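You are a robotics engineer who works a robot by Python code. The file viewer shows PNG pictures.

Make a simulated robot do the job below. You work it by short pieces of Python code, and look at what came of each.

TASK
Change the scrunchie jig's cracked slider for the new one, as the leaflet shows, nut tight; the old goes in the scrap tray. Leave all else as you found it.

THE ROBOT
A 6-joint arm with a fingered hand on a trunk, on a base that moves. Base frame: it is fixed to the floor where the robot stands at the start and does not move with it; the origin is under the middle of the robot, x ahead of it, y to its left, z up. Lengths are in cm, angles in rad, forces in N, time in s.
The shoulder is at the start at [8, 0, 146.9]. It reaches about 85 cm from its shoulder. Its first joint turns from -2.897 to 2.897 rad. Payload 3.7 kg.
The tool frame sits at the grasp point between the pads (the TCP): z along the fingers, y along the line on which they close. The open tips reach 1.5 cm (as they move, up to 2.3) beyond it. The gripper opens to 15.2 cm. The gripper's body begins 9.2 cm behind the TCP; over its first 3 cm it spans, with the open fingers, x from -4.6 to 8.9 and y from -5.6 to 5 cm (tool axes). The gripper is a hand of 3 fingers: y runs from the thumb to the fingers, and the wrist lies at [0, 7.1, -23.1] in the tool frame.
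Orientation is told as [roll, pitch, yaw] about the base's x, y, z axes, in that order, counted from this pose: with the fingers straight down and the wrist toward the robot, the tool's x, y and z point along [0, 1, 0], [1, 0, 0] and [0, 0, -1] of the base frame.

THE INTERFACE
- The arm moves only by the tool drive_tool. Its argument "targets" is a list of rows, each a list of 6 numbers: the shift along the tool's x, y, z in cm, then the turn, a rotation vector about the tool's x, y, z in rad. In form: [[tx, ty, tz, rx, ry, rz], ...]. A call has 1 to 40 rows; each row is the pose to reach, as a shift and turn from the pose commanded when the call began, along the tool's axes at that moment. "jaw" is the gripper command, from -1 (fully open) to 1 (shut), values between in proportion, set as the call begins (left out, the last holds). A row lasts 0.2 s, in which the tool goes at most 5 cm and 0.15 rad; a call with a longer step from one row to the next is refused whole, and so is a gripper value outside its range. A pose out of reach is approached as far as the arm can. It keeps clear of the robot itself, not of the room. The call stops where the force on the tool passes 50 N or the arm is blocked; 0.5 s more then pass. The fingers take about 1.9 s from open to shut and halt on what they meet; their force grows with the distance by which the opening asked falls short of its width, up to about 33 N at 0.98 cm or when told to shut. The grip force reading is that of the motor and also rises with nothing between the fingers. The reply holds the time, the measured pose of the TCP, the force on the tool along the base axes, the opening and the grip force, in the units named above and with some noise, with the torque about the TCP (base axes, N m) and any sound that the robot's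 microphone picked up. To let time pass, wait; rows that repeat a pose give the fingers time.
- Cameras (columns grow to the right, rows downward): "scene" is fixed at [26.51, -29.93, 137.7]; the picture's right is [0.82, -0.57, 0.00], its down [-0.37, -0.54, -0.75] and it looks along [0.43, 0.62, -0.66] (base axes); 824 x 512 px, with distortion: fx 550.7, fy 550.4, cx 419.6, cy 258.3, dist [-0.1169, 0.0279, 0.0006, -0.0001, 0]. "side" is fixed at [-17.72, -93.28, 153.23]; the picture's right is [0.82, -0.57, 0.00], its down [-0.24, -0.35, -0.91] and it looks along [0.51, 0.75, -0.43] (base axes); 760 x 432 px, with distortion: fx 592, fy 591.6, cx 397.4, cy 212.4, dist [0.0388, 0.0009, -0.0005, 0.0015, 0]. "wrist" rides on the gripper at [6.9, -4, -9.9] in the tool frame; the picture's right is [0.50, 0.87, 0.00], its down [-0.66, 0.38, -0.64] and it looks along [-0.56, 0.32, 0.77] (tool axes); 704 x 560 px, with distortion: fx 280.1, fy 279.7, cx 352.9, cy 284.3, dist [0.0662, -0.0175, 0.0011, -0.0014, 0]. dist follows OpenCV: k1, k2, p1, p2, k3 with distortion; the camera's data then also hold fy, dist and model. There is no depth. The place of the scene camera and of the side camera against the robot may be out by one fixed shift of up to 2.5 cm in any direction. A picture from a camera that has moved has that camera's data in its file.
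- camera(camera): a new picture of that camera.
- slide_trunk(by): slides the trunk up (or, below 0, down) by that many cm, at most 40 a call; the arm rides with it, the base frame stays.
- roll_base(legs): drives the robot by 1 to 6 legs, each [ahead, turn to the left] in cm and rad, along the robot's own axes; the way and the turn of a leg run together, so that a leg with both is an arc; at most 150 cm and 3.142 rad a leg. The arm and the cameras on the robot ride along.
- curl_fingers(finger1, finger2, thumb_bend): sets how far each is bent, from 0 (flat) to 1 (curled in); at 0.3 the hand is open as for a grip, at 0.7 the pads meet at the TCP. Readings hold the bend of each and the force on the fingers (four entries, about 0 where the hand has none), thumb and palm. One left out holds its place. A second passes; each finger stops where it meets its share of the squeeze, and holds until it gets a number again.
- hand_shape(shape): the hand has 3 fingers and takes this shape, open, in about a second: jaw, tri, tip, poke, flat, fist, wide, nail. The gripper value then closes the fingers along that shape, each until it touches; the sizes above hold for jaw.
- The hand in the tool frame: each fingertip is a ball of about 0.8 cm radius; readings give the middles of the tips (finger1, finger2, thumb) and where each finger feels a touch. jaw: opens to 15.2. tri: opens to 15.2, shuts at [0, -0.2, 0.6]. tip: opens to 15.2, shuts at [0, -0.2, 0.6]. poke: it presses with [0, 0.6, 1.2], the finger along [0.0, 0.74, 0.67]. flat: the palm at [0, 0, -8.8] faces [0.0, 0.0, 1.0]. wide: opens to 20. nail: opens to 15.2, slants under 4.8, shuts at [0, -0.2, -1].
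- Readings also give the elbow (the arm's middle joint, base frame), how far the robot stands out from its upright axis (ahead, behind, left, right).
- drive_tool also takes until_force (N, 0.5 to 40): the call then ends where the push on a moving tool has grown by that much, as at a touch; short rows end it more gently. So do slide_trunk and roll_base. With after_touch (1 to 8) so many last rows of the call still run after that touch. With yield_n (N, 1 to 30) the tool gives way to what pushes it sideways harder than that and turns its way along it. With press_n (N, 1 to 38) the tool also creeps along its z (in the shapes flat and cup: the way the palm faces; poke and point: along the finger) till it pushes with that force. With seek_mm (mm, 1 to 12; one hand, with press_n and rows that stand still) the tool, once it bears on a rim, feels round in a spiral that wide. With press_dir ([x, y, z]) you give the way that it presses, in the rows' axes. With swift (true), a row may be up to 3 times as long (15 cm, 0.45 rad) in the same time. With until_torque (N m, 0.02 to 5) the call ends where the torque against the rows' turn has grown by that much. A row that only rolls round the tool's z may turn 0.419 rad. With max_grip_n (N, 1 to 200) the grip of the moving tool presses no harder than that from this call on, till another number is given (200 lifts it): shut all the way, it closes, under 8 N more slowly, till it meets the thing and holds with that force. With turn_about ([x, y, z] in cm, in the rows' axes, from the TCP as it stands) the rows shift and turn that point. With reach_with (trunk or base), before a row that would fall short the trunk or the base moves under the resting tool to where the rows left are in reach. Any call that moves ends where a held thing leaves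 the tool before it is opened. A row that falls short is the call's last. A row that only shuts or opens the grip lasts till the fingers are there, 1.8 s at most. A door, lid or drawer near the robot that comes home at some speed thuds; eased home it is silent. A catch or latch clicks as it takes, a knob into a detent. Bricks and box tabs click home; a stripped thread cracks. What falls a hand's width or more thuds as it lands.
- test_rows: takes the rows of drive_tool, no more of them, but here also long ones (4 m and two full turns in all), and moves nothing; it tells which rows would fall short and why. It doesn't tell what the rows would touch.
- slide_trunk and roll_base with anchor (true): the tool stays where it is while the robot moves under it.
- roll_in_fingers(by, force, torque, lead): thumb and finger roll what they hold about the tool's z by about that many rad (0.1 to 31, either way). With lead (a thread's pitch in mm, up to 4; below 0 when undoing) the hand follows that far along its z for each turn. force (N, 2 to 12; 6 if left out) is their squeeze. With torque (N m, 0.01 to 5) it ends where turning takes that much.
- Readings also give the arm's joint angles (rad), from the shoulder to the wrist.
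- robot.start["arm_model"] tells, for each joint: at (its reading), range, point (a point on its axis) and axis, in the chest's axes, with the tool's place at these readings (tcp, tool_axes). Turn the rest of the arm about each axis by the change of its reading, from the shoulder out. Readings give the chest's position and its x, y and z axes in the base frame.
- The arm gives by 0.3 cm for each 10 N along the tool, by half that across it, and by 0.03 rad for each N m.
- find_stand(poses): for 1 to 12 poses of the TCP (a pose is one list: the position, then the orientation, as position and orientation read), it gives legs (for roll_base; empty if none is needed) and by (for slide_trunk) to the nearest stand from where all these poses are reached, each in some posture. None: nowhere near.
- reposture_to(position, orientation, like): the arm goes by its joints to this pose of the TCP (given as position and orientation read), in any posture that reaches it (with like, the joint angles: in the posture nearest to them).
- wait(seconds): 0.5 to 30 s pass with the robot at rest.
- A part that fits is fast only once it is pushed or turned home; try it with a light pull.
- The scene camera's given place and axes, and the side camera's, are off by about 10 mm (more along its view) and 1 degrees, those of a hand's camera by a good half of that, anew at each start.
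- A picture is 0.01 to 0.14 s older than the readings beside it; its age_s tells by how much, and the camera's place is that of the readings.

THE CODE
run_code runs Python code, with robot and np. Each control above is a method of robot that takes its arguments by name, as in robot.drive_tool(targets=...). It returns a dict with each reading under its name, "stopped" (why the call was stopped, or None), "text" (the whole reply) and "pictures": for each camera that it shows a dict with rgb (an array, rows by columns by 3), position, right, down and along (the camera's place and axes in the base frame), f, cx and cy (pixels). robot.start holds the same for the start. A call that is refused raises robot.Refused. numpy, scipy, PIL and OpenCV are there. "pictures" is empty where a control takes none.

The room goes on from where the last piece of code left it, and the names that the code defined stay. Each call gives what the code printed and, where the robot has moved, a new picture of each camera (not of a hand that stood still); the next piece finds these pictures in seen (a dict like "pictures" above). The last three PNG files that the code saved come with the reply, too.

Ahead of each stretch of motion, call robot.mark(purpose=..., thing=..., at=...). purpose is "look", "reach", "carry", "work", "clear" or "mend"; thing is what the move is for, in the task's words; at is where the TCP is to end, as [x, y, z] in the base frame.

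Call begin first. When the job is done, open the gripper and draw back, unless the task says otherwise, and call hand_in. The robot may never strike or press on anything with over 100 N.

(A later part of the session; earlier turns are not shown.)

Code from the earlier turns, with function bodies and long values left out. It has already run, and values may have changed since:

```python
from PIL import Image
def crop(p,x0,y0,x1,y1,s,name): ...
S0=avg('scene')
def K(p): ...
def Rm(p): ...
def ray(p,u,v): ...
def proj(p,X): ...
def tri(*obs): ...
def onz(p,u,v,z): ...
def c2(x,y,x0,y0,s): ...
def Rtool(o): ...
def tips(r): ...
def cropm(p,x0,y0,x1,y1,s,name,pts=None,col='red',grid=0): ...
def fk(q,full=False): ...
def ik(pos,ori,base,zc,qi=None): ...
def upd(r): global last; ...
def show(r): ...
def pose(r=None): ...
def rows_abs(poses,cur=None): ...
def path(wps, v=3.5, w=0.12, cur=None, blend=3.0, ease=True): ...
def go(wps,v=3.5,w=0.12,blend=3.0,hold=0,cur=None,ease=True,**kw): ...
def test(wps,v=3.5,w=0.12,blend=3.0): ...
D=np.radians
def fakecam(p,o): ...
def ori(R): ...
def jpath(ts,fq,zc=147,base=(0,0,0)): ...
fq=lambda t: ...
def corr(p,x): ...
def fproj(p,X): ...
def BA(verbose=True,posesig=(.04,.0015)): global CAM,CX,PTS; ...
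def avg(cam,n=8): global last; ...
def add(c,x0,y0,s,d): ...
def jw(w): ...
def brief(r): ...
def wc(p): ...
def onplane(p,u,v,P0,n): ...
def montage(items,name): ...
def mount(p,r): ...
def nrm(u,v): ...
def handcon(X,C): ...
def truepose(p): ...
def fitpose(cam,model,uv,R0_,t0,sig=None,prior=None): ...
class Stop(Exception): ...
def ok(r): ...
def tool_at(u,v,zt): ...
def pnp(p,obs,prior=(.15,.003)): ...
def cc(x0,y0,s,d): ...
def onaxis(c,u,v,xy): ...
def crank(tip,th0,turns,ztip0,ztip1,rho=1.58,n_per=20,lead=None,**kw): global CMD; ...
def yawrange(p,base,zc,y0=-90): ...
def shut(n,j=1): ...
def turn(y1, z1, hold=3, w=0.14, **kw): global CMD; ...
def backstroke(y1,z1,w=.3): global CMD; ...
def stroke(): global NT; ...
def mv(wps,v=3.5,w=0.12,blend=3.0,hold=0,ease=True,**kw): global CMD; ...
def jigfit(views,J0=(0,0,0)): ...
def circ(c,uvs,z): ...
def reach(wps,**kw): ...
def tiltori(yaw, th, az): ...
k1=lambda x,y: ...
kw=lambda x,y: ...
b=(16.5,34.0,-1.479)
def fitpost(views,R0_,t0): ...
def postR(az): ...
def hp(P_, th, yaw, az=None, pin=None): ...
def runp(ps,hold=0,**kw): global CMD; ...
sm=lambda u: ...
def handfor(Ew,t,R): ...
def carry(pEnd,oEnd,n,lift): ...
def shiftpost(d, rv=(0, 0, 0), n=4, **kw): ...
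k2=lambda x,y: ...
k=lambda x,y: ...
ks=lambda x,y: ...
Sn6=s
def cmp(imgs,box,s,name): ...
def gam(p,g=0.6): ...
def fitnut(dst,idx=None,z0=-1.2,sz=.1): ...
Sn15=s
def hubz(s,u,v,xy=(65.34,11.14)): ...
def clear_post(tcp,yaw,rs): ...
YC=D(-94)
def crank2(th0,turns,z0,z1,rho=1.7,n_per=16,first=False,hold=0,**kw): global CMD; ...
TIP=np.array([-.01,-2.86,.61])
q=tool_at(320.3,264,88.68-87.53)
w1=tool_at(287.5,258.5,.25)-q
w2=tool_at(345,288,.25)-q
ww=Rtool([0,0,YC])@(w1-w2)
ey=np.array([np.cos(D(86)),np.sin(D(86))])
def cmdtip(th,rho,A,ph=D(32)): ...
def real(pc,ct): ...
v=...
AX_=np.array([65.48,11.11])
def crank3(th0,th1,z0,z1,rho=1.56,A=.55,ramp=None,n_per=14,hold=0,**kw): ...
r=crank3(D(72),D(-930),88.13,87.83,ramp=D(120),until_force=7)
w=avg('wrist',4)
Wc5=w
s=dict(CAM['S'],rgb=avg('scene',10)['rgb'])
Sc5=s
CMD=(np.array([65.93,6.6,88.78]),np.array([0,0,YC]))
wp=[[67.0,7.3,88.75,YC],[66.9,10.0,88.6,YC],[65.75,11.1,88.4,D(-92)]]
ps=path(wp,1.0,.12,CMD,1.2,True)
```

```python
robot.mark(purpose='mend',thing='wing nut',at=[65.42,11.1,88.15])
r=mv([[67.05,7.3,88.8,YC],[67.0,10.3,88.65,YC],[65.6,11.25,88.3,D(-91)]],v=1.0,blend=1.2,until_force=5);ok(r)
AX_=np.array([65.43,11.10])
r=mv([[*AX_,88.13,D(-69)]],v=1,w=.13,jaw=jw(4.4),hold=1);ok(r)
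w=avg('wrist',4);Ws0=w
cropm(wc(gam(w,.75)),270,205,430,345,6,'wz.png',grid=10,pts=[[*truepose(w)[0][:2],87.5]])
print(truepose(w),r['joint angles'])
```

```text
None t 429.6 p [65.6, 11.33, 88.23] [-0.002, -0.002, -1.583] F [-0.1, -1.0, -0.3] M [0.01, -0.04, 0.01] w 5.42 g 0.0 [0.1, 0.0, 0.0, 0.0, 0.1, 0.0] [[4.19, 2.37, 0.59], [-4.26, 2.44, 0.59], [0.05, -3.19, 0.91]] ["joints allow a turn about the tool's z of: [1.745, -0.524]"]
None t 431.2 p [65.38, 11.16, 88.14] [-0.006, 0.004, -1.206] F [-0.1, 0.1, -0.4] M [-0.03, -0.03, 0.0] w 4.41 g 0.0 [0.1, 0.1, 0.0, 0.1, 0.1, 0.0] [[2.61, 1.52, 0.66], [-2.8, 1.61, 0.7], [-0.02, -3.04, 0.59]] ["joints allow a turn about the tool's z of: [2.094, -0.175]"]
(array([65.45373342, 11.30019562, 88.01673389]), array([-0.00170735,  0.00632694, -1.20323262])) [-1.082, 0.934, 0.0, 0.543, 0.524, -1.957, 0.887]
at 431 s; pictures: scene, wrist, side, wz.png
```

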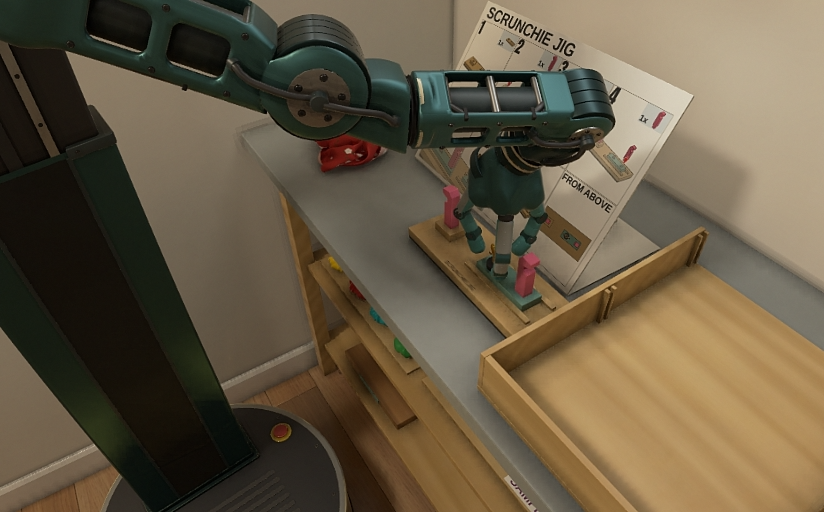

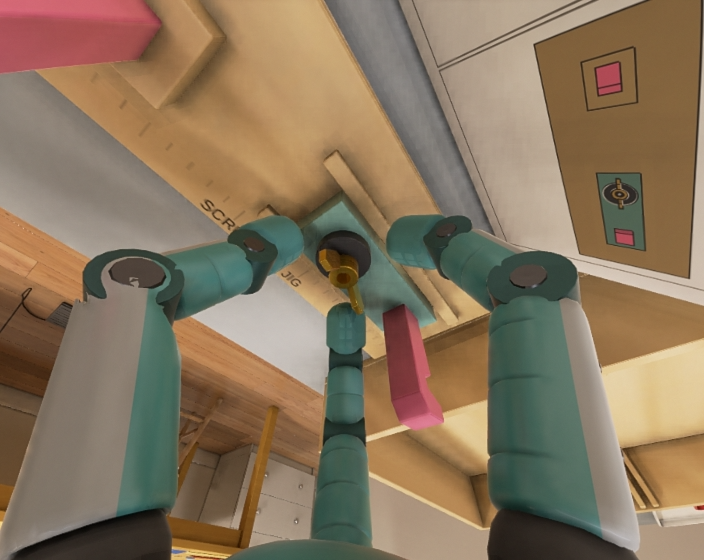

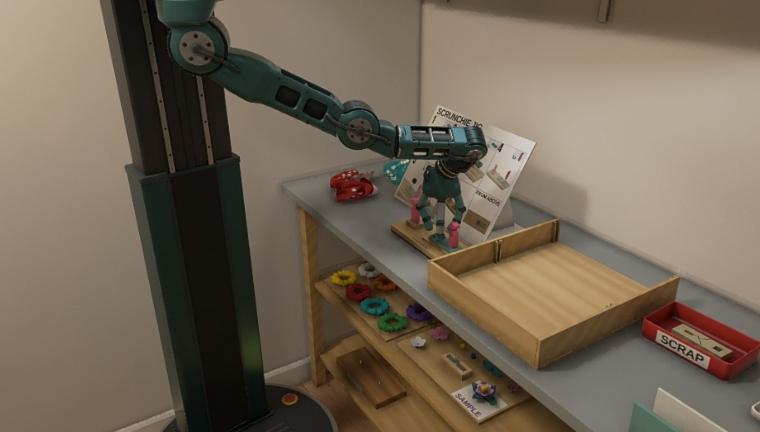

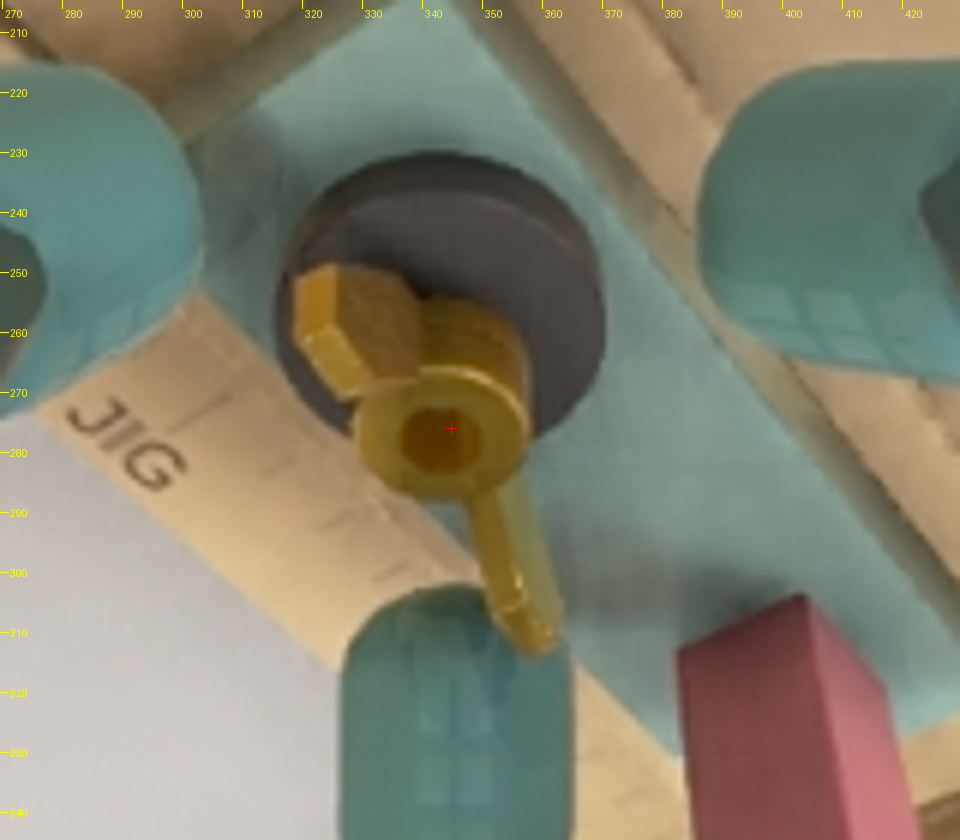

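```python
NT=1.34;YA,YB=D(-63),D(-123)
def zg(): return 88.13-(NT-1.34)*.122
def fwd(y1=YB,w=.2,tq=.15,grip=8,hold=1,pre=3):
    global CMD,NT
    p,o=CMD;y0=o[2];n=int(np.ceil(abs(y1-y0)/w))+1;u=np.r_[.5,np.ones(n-2),.5].cumsum();u/=u[-1]
    rows=[[0.]*6]*pre+[[0,0,0,0,0,float((y0-y1)*a)] for a in u];rows+=[rows[-1]]*hold
    r=upd(robot.drive_tool(targets=rows,jaw=1,max_grip_n=grip,until_torque=tq))
    if 'out of reach' in r['text'] and not r['stopped']: r['stopped']='out of reach'
    y=y1 if r['stopped'] is None else r['orientation'][2]
    CMD=(p,np.array([0,0,y]));NT+=(y0-y)/(2*np.pi);return r
def back(y1=YA,w=.3):
    global CMD
    p=np.array([*AX_,zg()]);y0=CMD[1][2];n=int(np.ceil(abs(y1-y0)/w))+1;u=np.r_[.5,np.ones(n-2),.5].cumsum();u/=u[-1]
    ps=[CMD]*2+[(p,CMD[1])]+[(p,np.array([0,0,y0+(y1-y0)*a])) for a in u]
    return runp(ps,0,jaw=jw(4.4))
def short(r): print(r['stopped'],'t',r['clock'],'NT',round(NT,2),'yaw',round(np.degrees(r['orientation'][2]),1),'F',r['contact_force'],'M',r['moment'],'w',r['grip_width'],r['finger forces'],[l for l in r['text'].split('\n') if 'sound' in l or 'heard' in l or 'reach' in l])
robot.mark(purpose='work',thing='wing nut',at=[*map(float,AX_),88.0])
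r=fwd();short(r)
Wa1=avg('wrist',2)
if r['stopped'] is None:
    r=back();short(r);Wa2=avg('wrist',2)
    if r['stopped'] is None:
        r=fwd();short(r);Wa3=avg('wrist',2)
        cmp([gam(Wa1,.75),gam(Wa2,.75),gam(Wa3,.75)],(290,220,400,330),4.5,'m.png')
```

```text
None t 434.3 NT 1.49 yaw -122.8 F [2.1, 0.4, 0.7] M [-0.02, -0.01, 0.02] w 1.78 [8.4, 3.1, 0.1, 0.0, 4.5, 0.1] []
None t 437.3 NT 1.49 yaw -62.9 F [-0.2, 0.1, 0.1] M [0.0, 0.02, -0.02] w 4.4 [0.0, 0.0, 0.0, 0.0, 0.0, 0.1] []
None t 441.0 NT 1.66 yaw -122.9 F [-1.6, -5.0, 0.3] M [-0.06, 0.0, 0.03] w 1.18 [3.1, 11.7, 0.0, 0.1, 9.2, 0.0] []
at 441 s; pictures: scene, wrist, side, t.png, m.png
```

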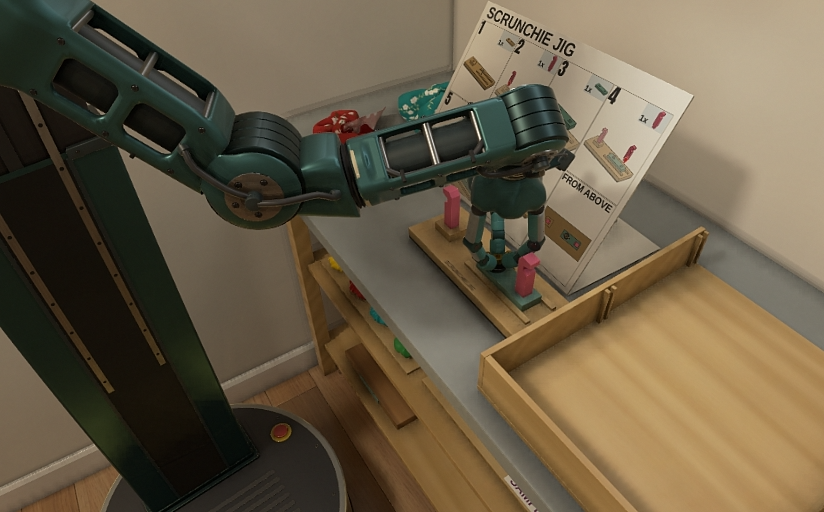

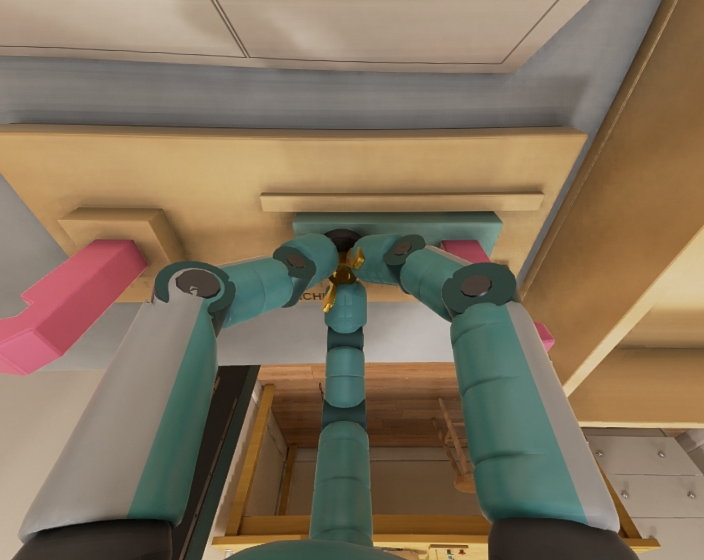

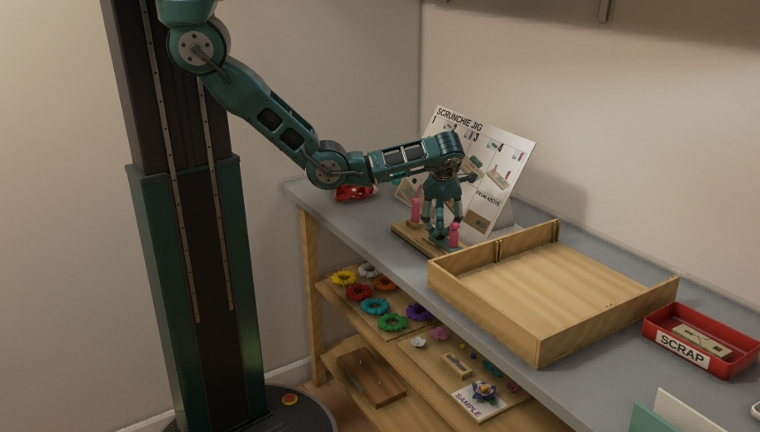

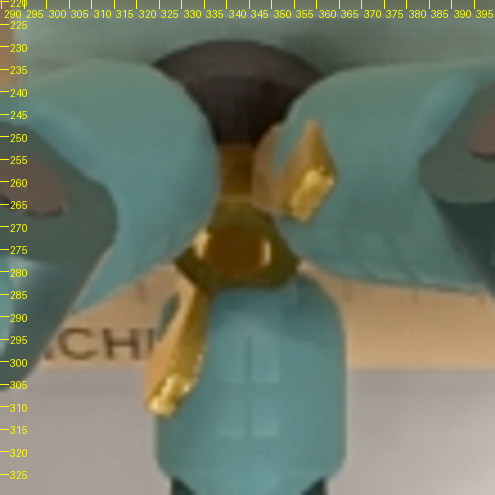

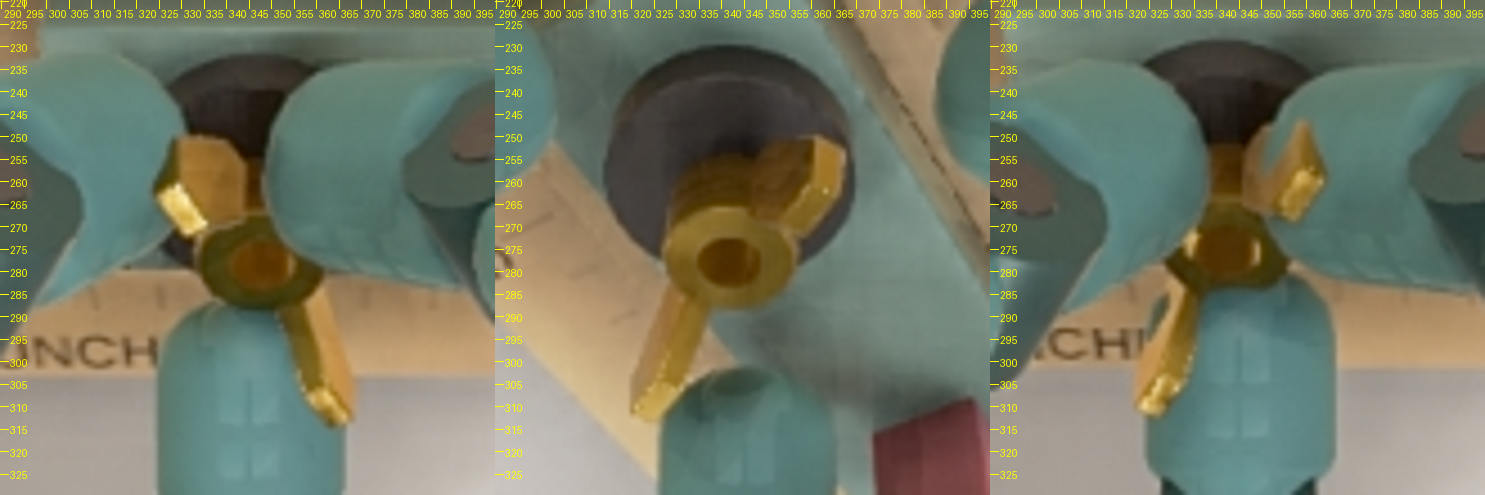

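```python
AX_=np.array([65.43,11.07]);pics=[]
for i in range(6):
    r=back()
    if r['stopped']: short(r);break
    pics.append(avg('wrist',2))
    r=fwd();short(r)
    if r['stopped'] or np.hypot(*r['contact_force'][:2])>7.5: break
def grid_(ps,box,s,name,cols=3):
    ims=[np.array(Image.fromarray(p['rgb']).crop(box).resize((int((box[2]-box[0])*s),int((box[3]-box[1])*s)),Image.BICUBIC)) for p in ps]
    while len(ims)%cols: ims.append(ims[0]*0)
    Image.fromarray(np.vstack([np.hstack(ims[i:i+cols]) for i in range(0,len(ims),cols)])).save(name)
grid_([gam(p,.75) for p in pics],(285,220,400,330),4,'m.png')
```

```text
None t 448.2 NT 1.82 yaw -122.8 F [1.8, -3.2, -0.3] M [-0.09, -0.02, 0.01] w 1.07 [8.8, 7.6, 0.1, 0.0, 5.2, 0.0] []
None t 455.6 NT 1.99 yaw -122.7 F [-0.8, -1.3, 0.5] M [-0.03, 0.0, 0.06] w 2.06 [6.7, 5.0, 0.0, 0.0, 4.2, 0.0] []
None t 461.9 NT 2.16 yaw -122.6 F [-3.6, -6.7, 0.5] M [-0.05, 0.12, 0.08] w 0.8 [6.8, 12.7, 0.1, 0.0, 7.1, 0.0] []
at 462 s; pictures: scene, wrist, side, m.png
```

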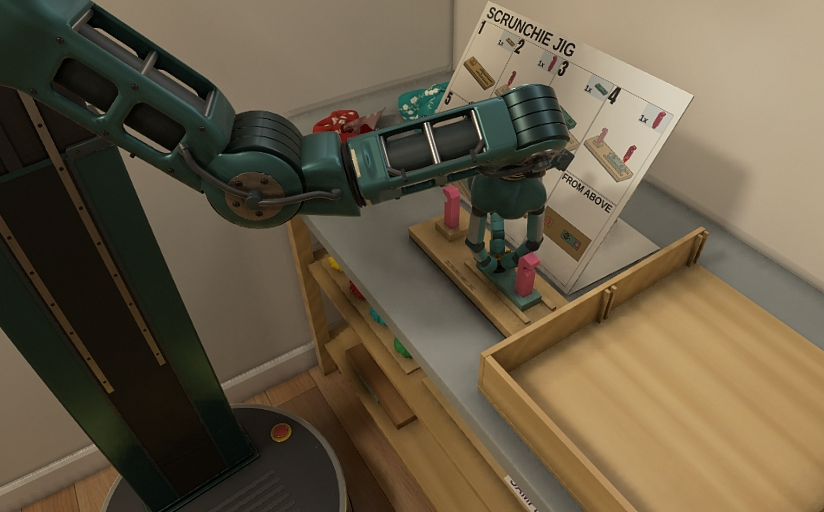

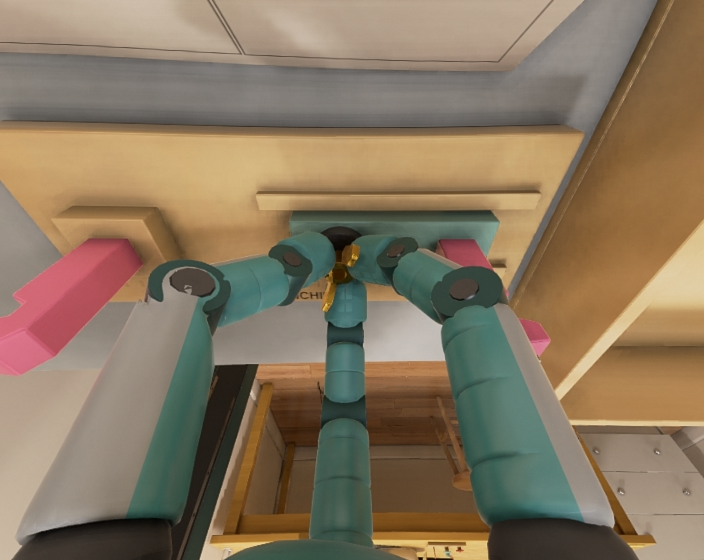

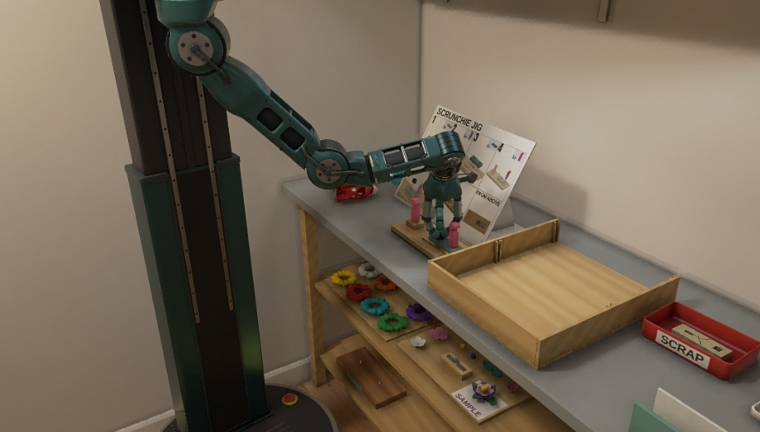

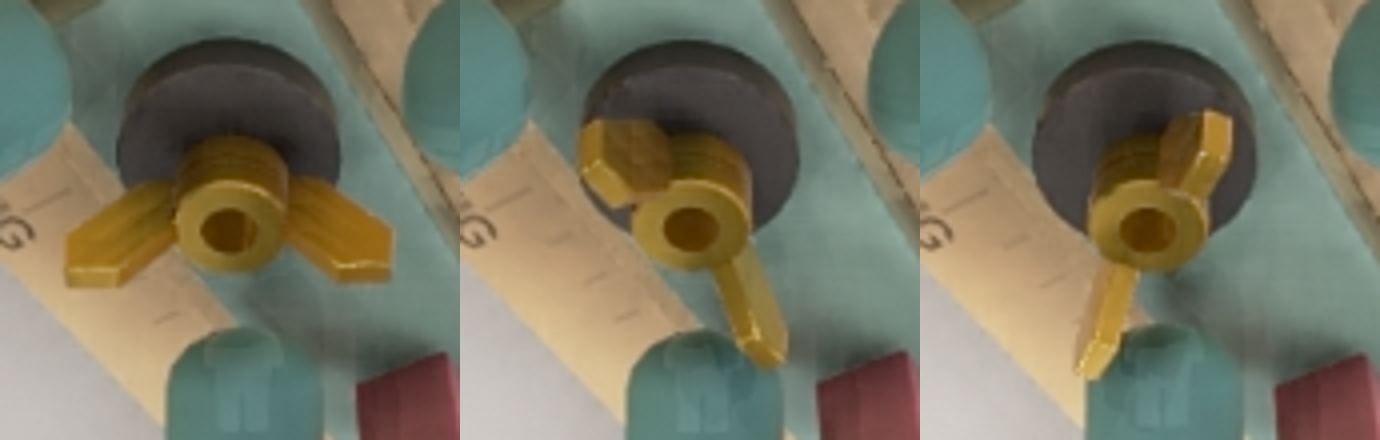

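```python
def jigshift(sa,sb,box=(408,215,450,262)):
    import cv2
    a=cv2.cvtColor(sa['rgb'],cv2.COLOR_RGB2GRAY).astype(np.float32);b_=cv2.cvtColor(sb['rgb'],cv2.COLOR_RGB2GRAY).astype(np.float32)
    x0,y0,x1,y1=box;M=np.eye(2,3,dtype=np.float32)
    _,M=cv2.findTransformECC(a[y0:y1,x0:x1],b_[y0:y1,x0:x1],M,cv2.MOTION_TRANSLATION,(3,60,1e-5));return M[:,2].round(2)
s=dict(CAM['S'],rgb=avg('scene',6)['rgb'])
print(jigshift(Sn6,s,(404,222,436,258)),jigshift(Sn6,s,(505,285,560,335)))
def zg(): return 87.92
pics=[]
for i in range(5):
    r=back()
    if r['stopped']: short(r);break
    pics.append(avg('wrist',2))
    r=fwd(grip=5);short(r)
    if r['stopped'] or np.hypot(*r['contact_force'][:2])>7.5: break
grid_([gam(p,.75) for p in pics],(285,220,400,330),4,'m.png')
```

```text
[1.44 1.52] [-0.32  0.35]
None t 469.2 NT 2.32 yaw -122.9 F [2.2, -0.1, 0.0] M [-0.02, 0.03, 0.04] w 1.17 [4.5, 4.3, 0.0, 0.0, 3.9, 0.0] []
None t 475.3 NT 2.49 yaw -122.8 F [0.6, -0.8, 0.2] M [-0.05, 0.01, 0.04] w 1.86 [4.3, 3.4, 0.1, 0.0, 3.2, 0.1] []
None t 482.3 NT 2.66 yaw -122.7 F [1.2, -3.8, -0.3] M [-0.07, -0.04, 0.03] w 1.34 [4.5, 4.1, 0.0, 0.1, 4.9, 0.0] []
None t 489.5 NT 2.82 yaw -122.7 F [2.0, 0.3, 0.0] M [0.0, -0.01, 0.01] w 1.22 [3.5, 3.1, 0.0, 0.1, 3.1, 0.0] []
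None t 495.9 NT 2.99 yaw -122.7 F [-2.0, -2.3, 0.1] M [-0.06, 0.07, 0.0] w 1.96 [4.9, 3.1, 0.0, 0.1, 3.0, 0.0] []
at 496 s; pictures: scene, wrist, side, m.png
```

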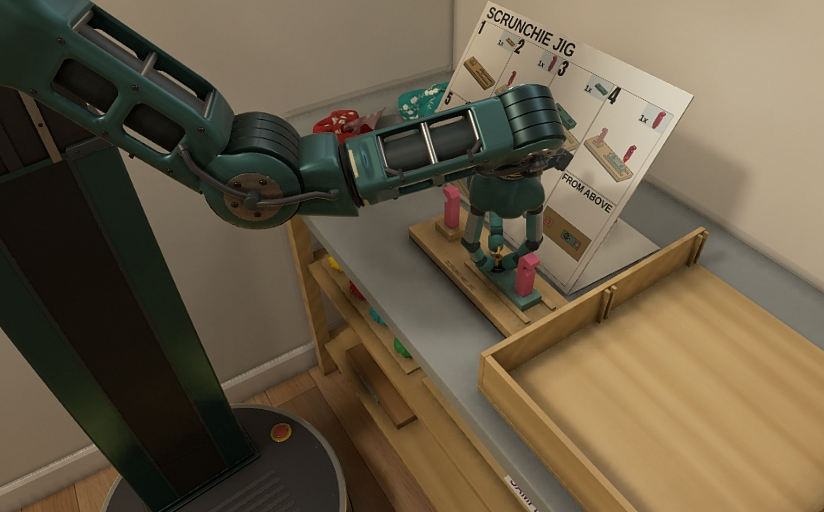

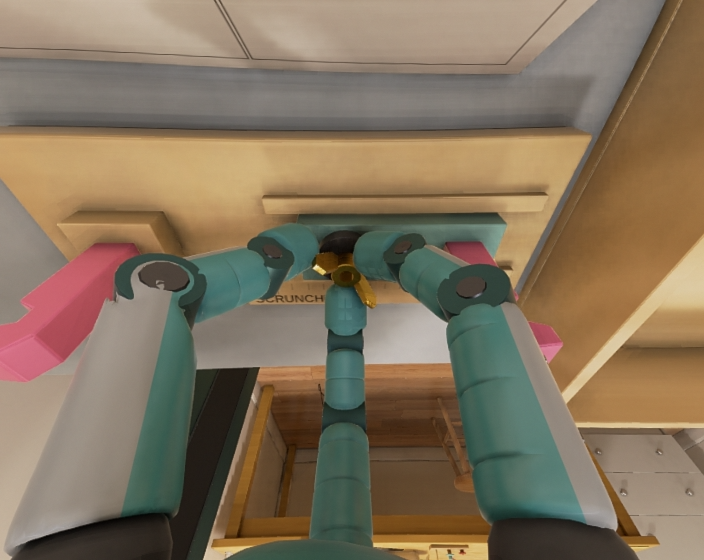

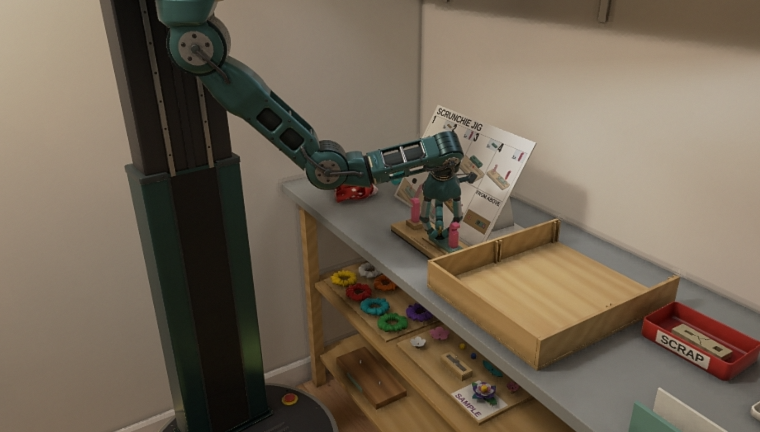

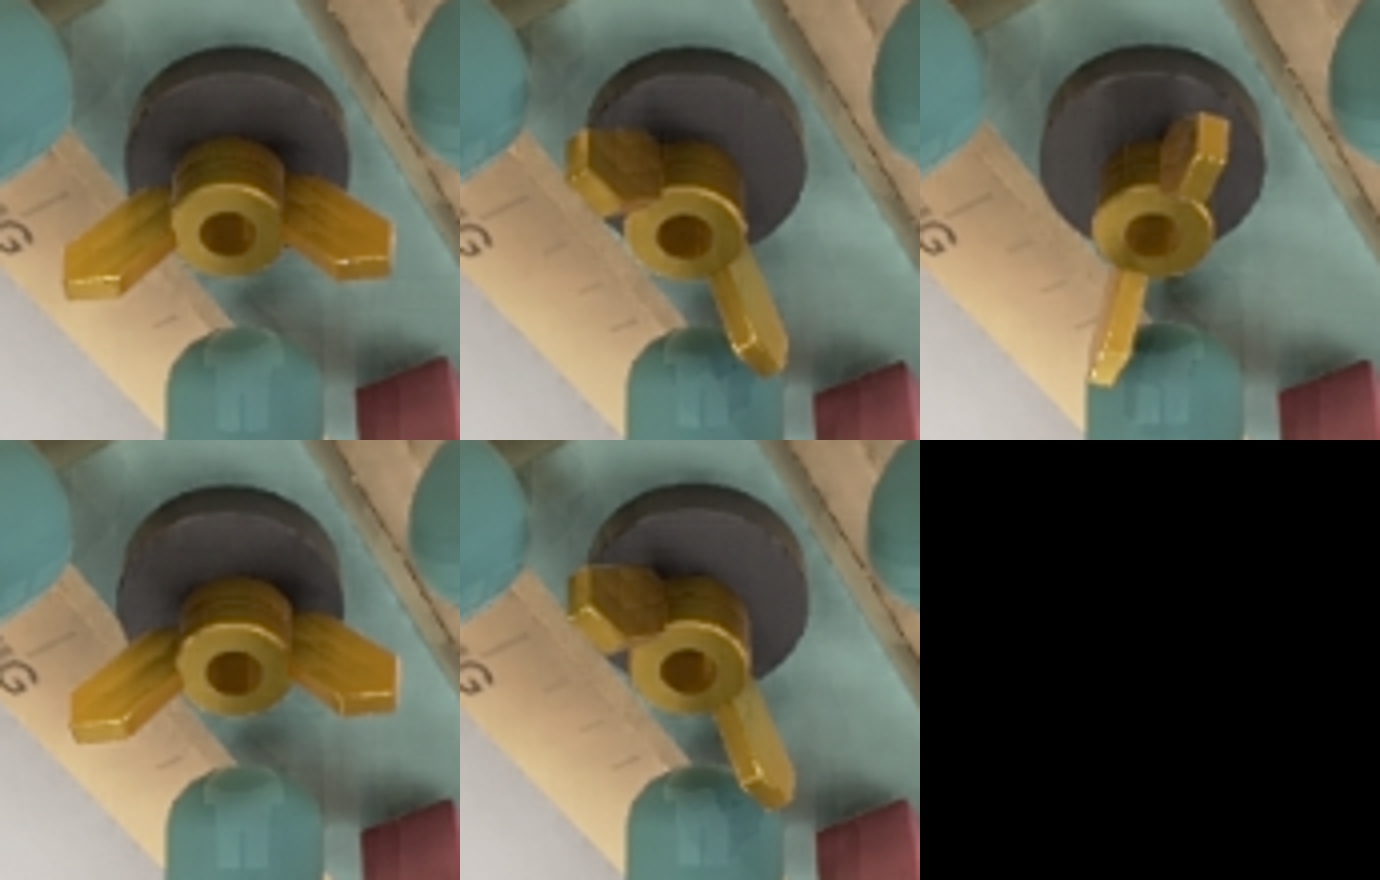

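```python
s=dict(CAM['S'],rgb=avg('scene',10)['rgb']);Sx1=s
print(jigshift(Sn15,s,(404,222,436,258)),jigshift(Sn15,s,(490,312,530,336)))
a=[np.array(Image.fromarray(gam(p,.75)['rgb']).crop((400,180,580,345)).resize((720,660),Image.BICUBIC)) for p in (Sn15,s)]
Image.fromarray(np.hstack(a)).save('m.png')
d=np.abs(Sn15['rgb'].astype(int)-s['rgb'].astype(int)).sum(2)[180:345,400:580]
Image.fromarray(np.clip(d*3,0,255).astype(np.uint8)).resize((900,825),Image.NEAREST).save('d.png')
```

```text
[-0.12  0.04] [-0.69  0.28]
at 496 s; pictures: m.png, d.png
```

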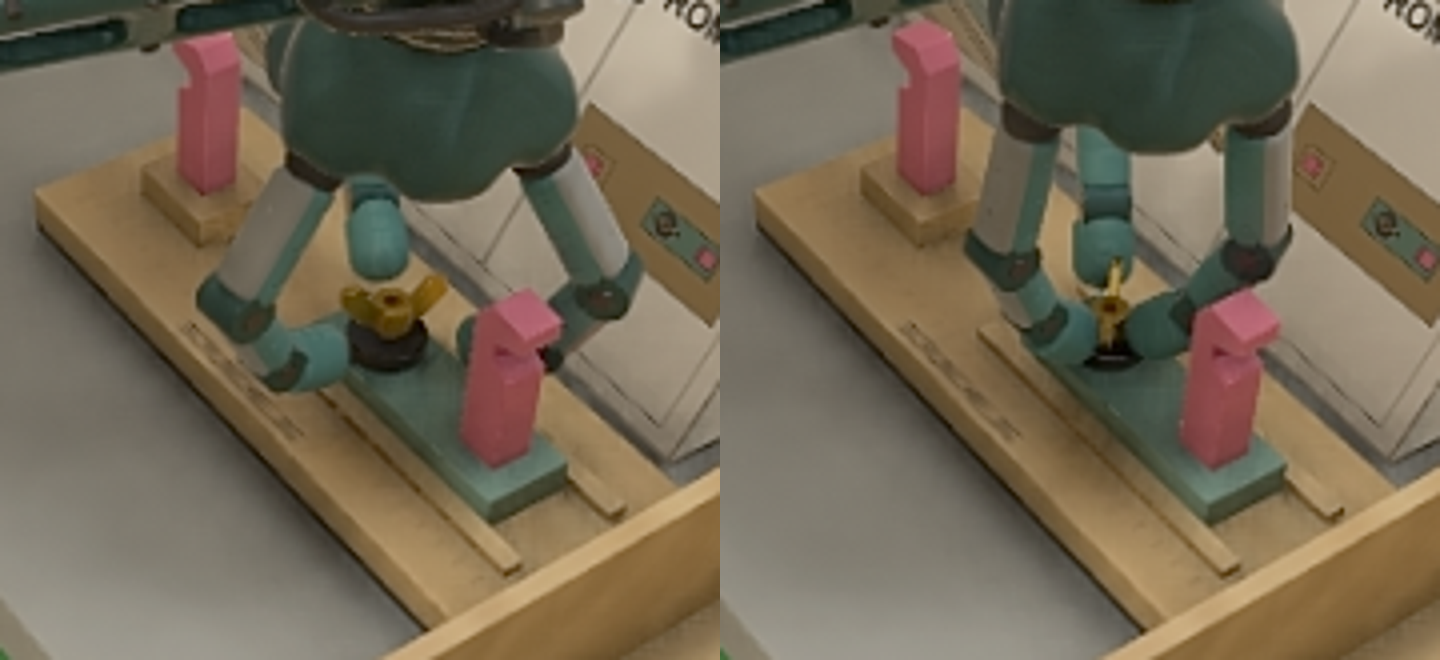

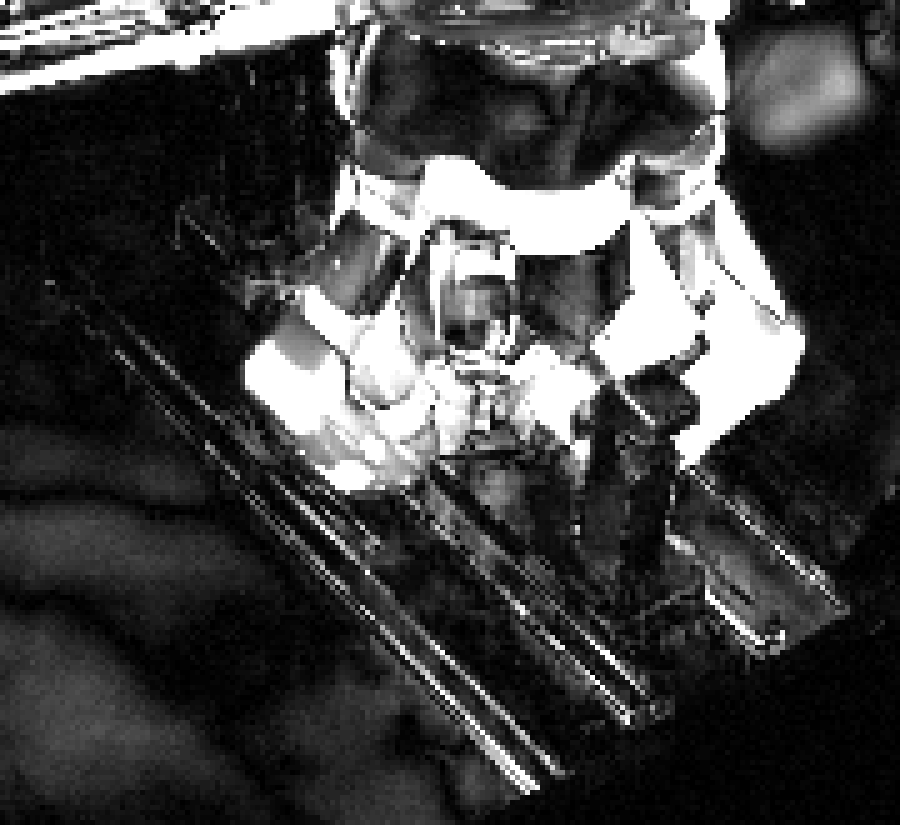

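```python
pics=[]
for i in range(7):
    r=back()
    if r['stopped']: short(r);break
    pics.append(avg('wrist',2))
    late=NT>3.55
    r=fwd(grip=5,w=.12 if late else .2,tq=.12,hold=3 if late else 1,pre=4 if late else 3);short(r)
    if r['stopped'] or np.hypot(*r['contact_force'][:2])>6.5 or r['moment'][2]>.09: break
grid_([gam(p,.75) for p in pics]+[gam(avg('wrist',3),.75)],(285,220,400,330),3.3,'m.png',4)
print(r['text'])
```

```text
None t 501.9 NT 3.16 yaw -122.7 F [1.8, -1.3, -0.3] M [-0.01, -0.1, 0.04] w 1.25 [4.9, 4.9, 0.0, 0.1, 7.5, 0.0] []
None t 509.1 NT 3.32 yaw -122.9 F [1.7, -1.9, 0.1] M [0.05, 0.08, 0.05] w 1.36 [4.4, 4.9, 0.0, 0.0, 3.6, 0.0] []
stopped in row 10: the held thing left the tool; the commanded pose is now the measured one t 515.6 NT 3.46 yaw -110.9 F [-0.7, -3.0, 1.0] M [-0.05, 0.03, -0.04] w 2.15 [4.5, 4.9, 0.0, 0.0, 0.6, 0.1] []
clock: 515.6
position: [65.19, 10.9, 87.8]
orientation: [-0.011, -0.003, -1.936]
contact_force: [-0.7, -3.0, 1.0]
moment: [-0.05, 0.03, -0.04]
grip_width: 2.15
finger_force: 5.0
shape: tip
bend: [0.68, 0.66, 0.62]
finger forces: [4.5, 4.9, 0.0, 0.0, 0.6, 0.1]
fingertips: [[1.17, 0.61, 0.72], [-1.47, 0.76, 0.71], [0.02, -2.0, 0.39]]
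touch: [[0.65, 0.76, 1.44], [-1.12, 0.7, 1.49], [-0.71, -1.8, 0.32]]
joint angles: [-1.04, 0.686, 0.0, 1.038, 0.703, -1.745, 1.62]
elbow: [38.89, 15.61, 110.32]
joints allow a turn about the tool's z of: [1.396, -0.873]
trunk travel left (down, up): [-70.6, 13.4]
robot x, y, heading: [16.52, 34.07, -1.479]
stands out: [39.9, 26.8, 57.7, 30.4]
chest position: [16.4, 33.96, 134.58]
chest axes: [[0.0908, -0.9959, -0.0006], [0.9959, 0.0908, -0.0001], [0.0001, -0.0006, 1.0]]
stopped in row 10: the held thing left the tool; the commanded pose is now the measured one
at 516 s; pictures: scene, wrist, side, m.png
```

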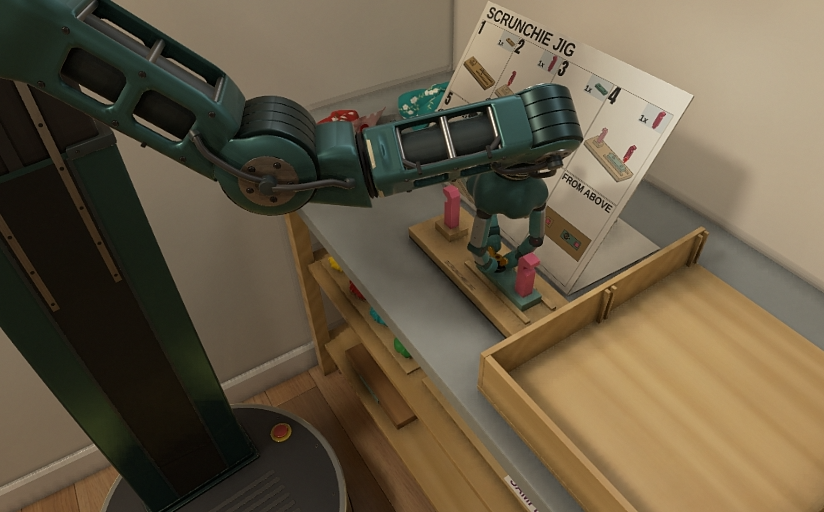

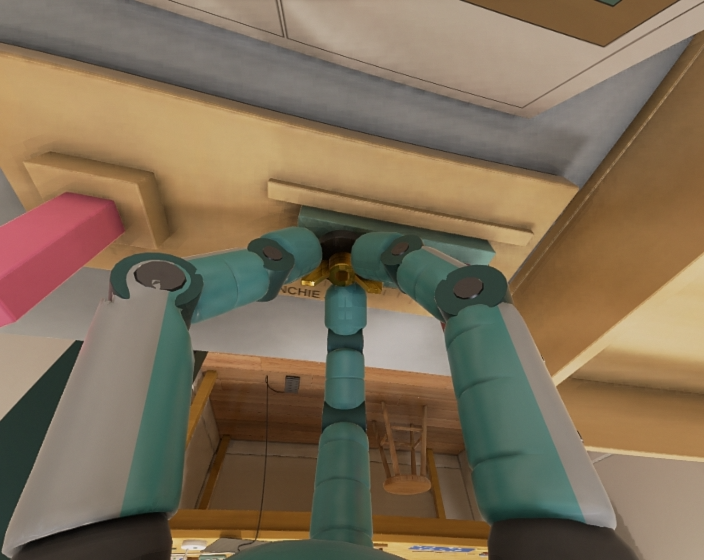

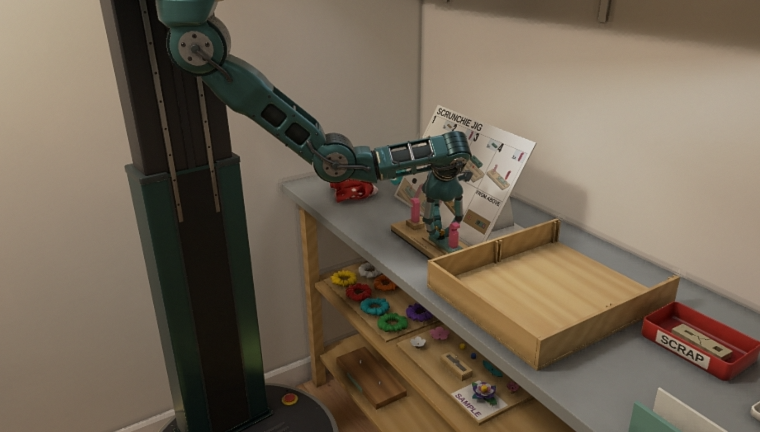

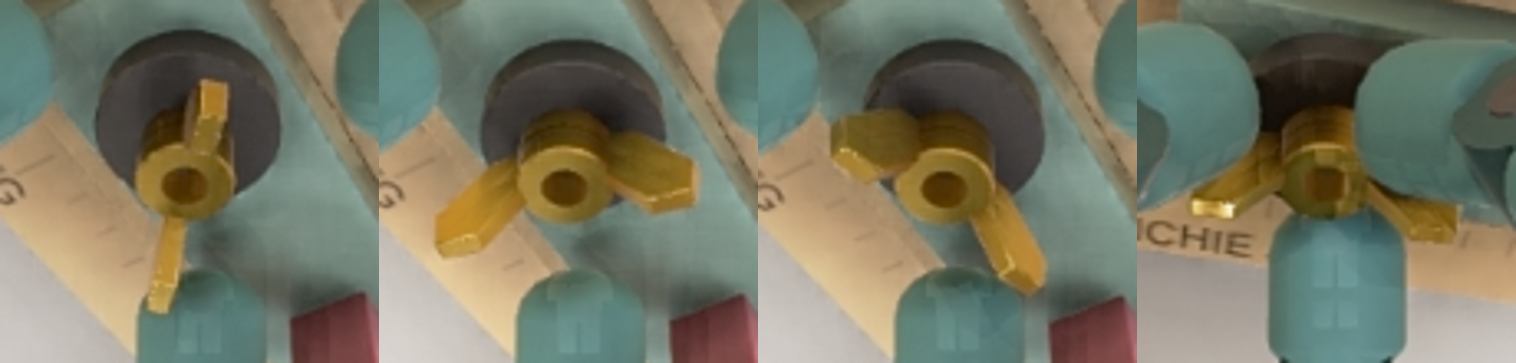

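```python
CMD=(np.array([65.25,10.93,87.84]),np.array([0,0,-1.936]))
r=upd(robot.drive_tool(targets=[[0]*6],jaw=jw(4.6)));brief(r)
w=avg('wrist',8);Wt1=w
s=dict(CAM['S'],rgb=avg('scene',16)['rgb']);St1=s
cropm(wc(gam(w,.75)),290,220,400,330,9,'wz.png',grid=10)
a=[]
for p in (dict(CAM['S'],rgb=S0['rgb']),Sn15,St1):
    cropm(gam(p,.75),480,240,516,276,14,'t.png',grid=5);a.append(np.array(Image.open('t.png')))
Image.fromarray(np.hstack(a)).save('m.png')
print(truepose(w))
for n in ('W4','W5','W6','W7','W8','W9','W10'): print(n,[np.round(v,2) for v in truepose(globals()[n])])
```

```text
None t 516.6 p [65.34, 11.01, 87.94] [-0.008, -0.003, -1.932] F [0.2, 0.2, -0.1] M [0.02, 0.0, -0.03] w 4.68 g 0.1 [0.1, 0.0, 0.1, 0.1, 0.0, 0.1] [[2.67, 1.63, 0.59], [-2.81, 1.58, 0.67], [0.05, -3.11, 0.61]] ['mean force: [-0.45, -0.98, -0.05]', "joints allow a turn about the tool's z of: [1.396, -0.873]"]
(array([65.33645026, 11.1660909 , 87.82015239]), array([-0.0082779 , -0.00310399, -1.93316548]))
W4 [array([64.76,  5.44, 94.6 ]), array([ 0.  , -0.  , -1.59])]
W5 [array([64.88,  5.16, 89.19]), array([ 0.  , -0.  , -1.59])]
W6 [array([64.8 ,  5.36, 89.9 ]), array([ 0.  ,  0.  , -1.59])]
W7 [array([64.9 ,  5.32, 92.53]), array([ 0.  ,  0.  , -1.59])]
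W8 [array([56.95, 16.7 , 92.92]), array([-0.01, -0.01, -1.59])]
W9 [array([64.87, 11.28, 90.61]), array([-0.  , -0.  , -2.12])]
W10 [array([64.91, 11.35, 88.62]), array([ 0.  , -0.01, -1.08])]
at 517 s; pictures: scene, wrist, side, wz.png, t.png, m.png
```

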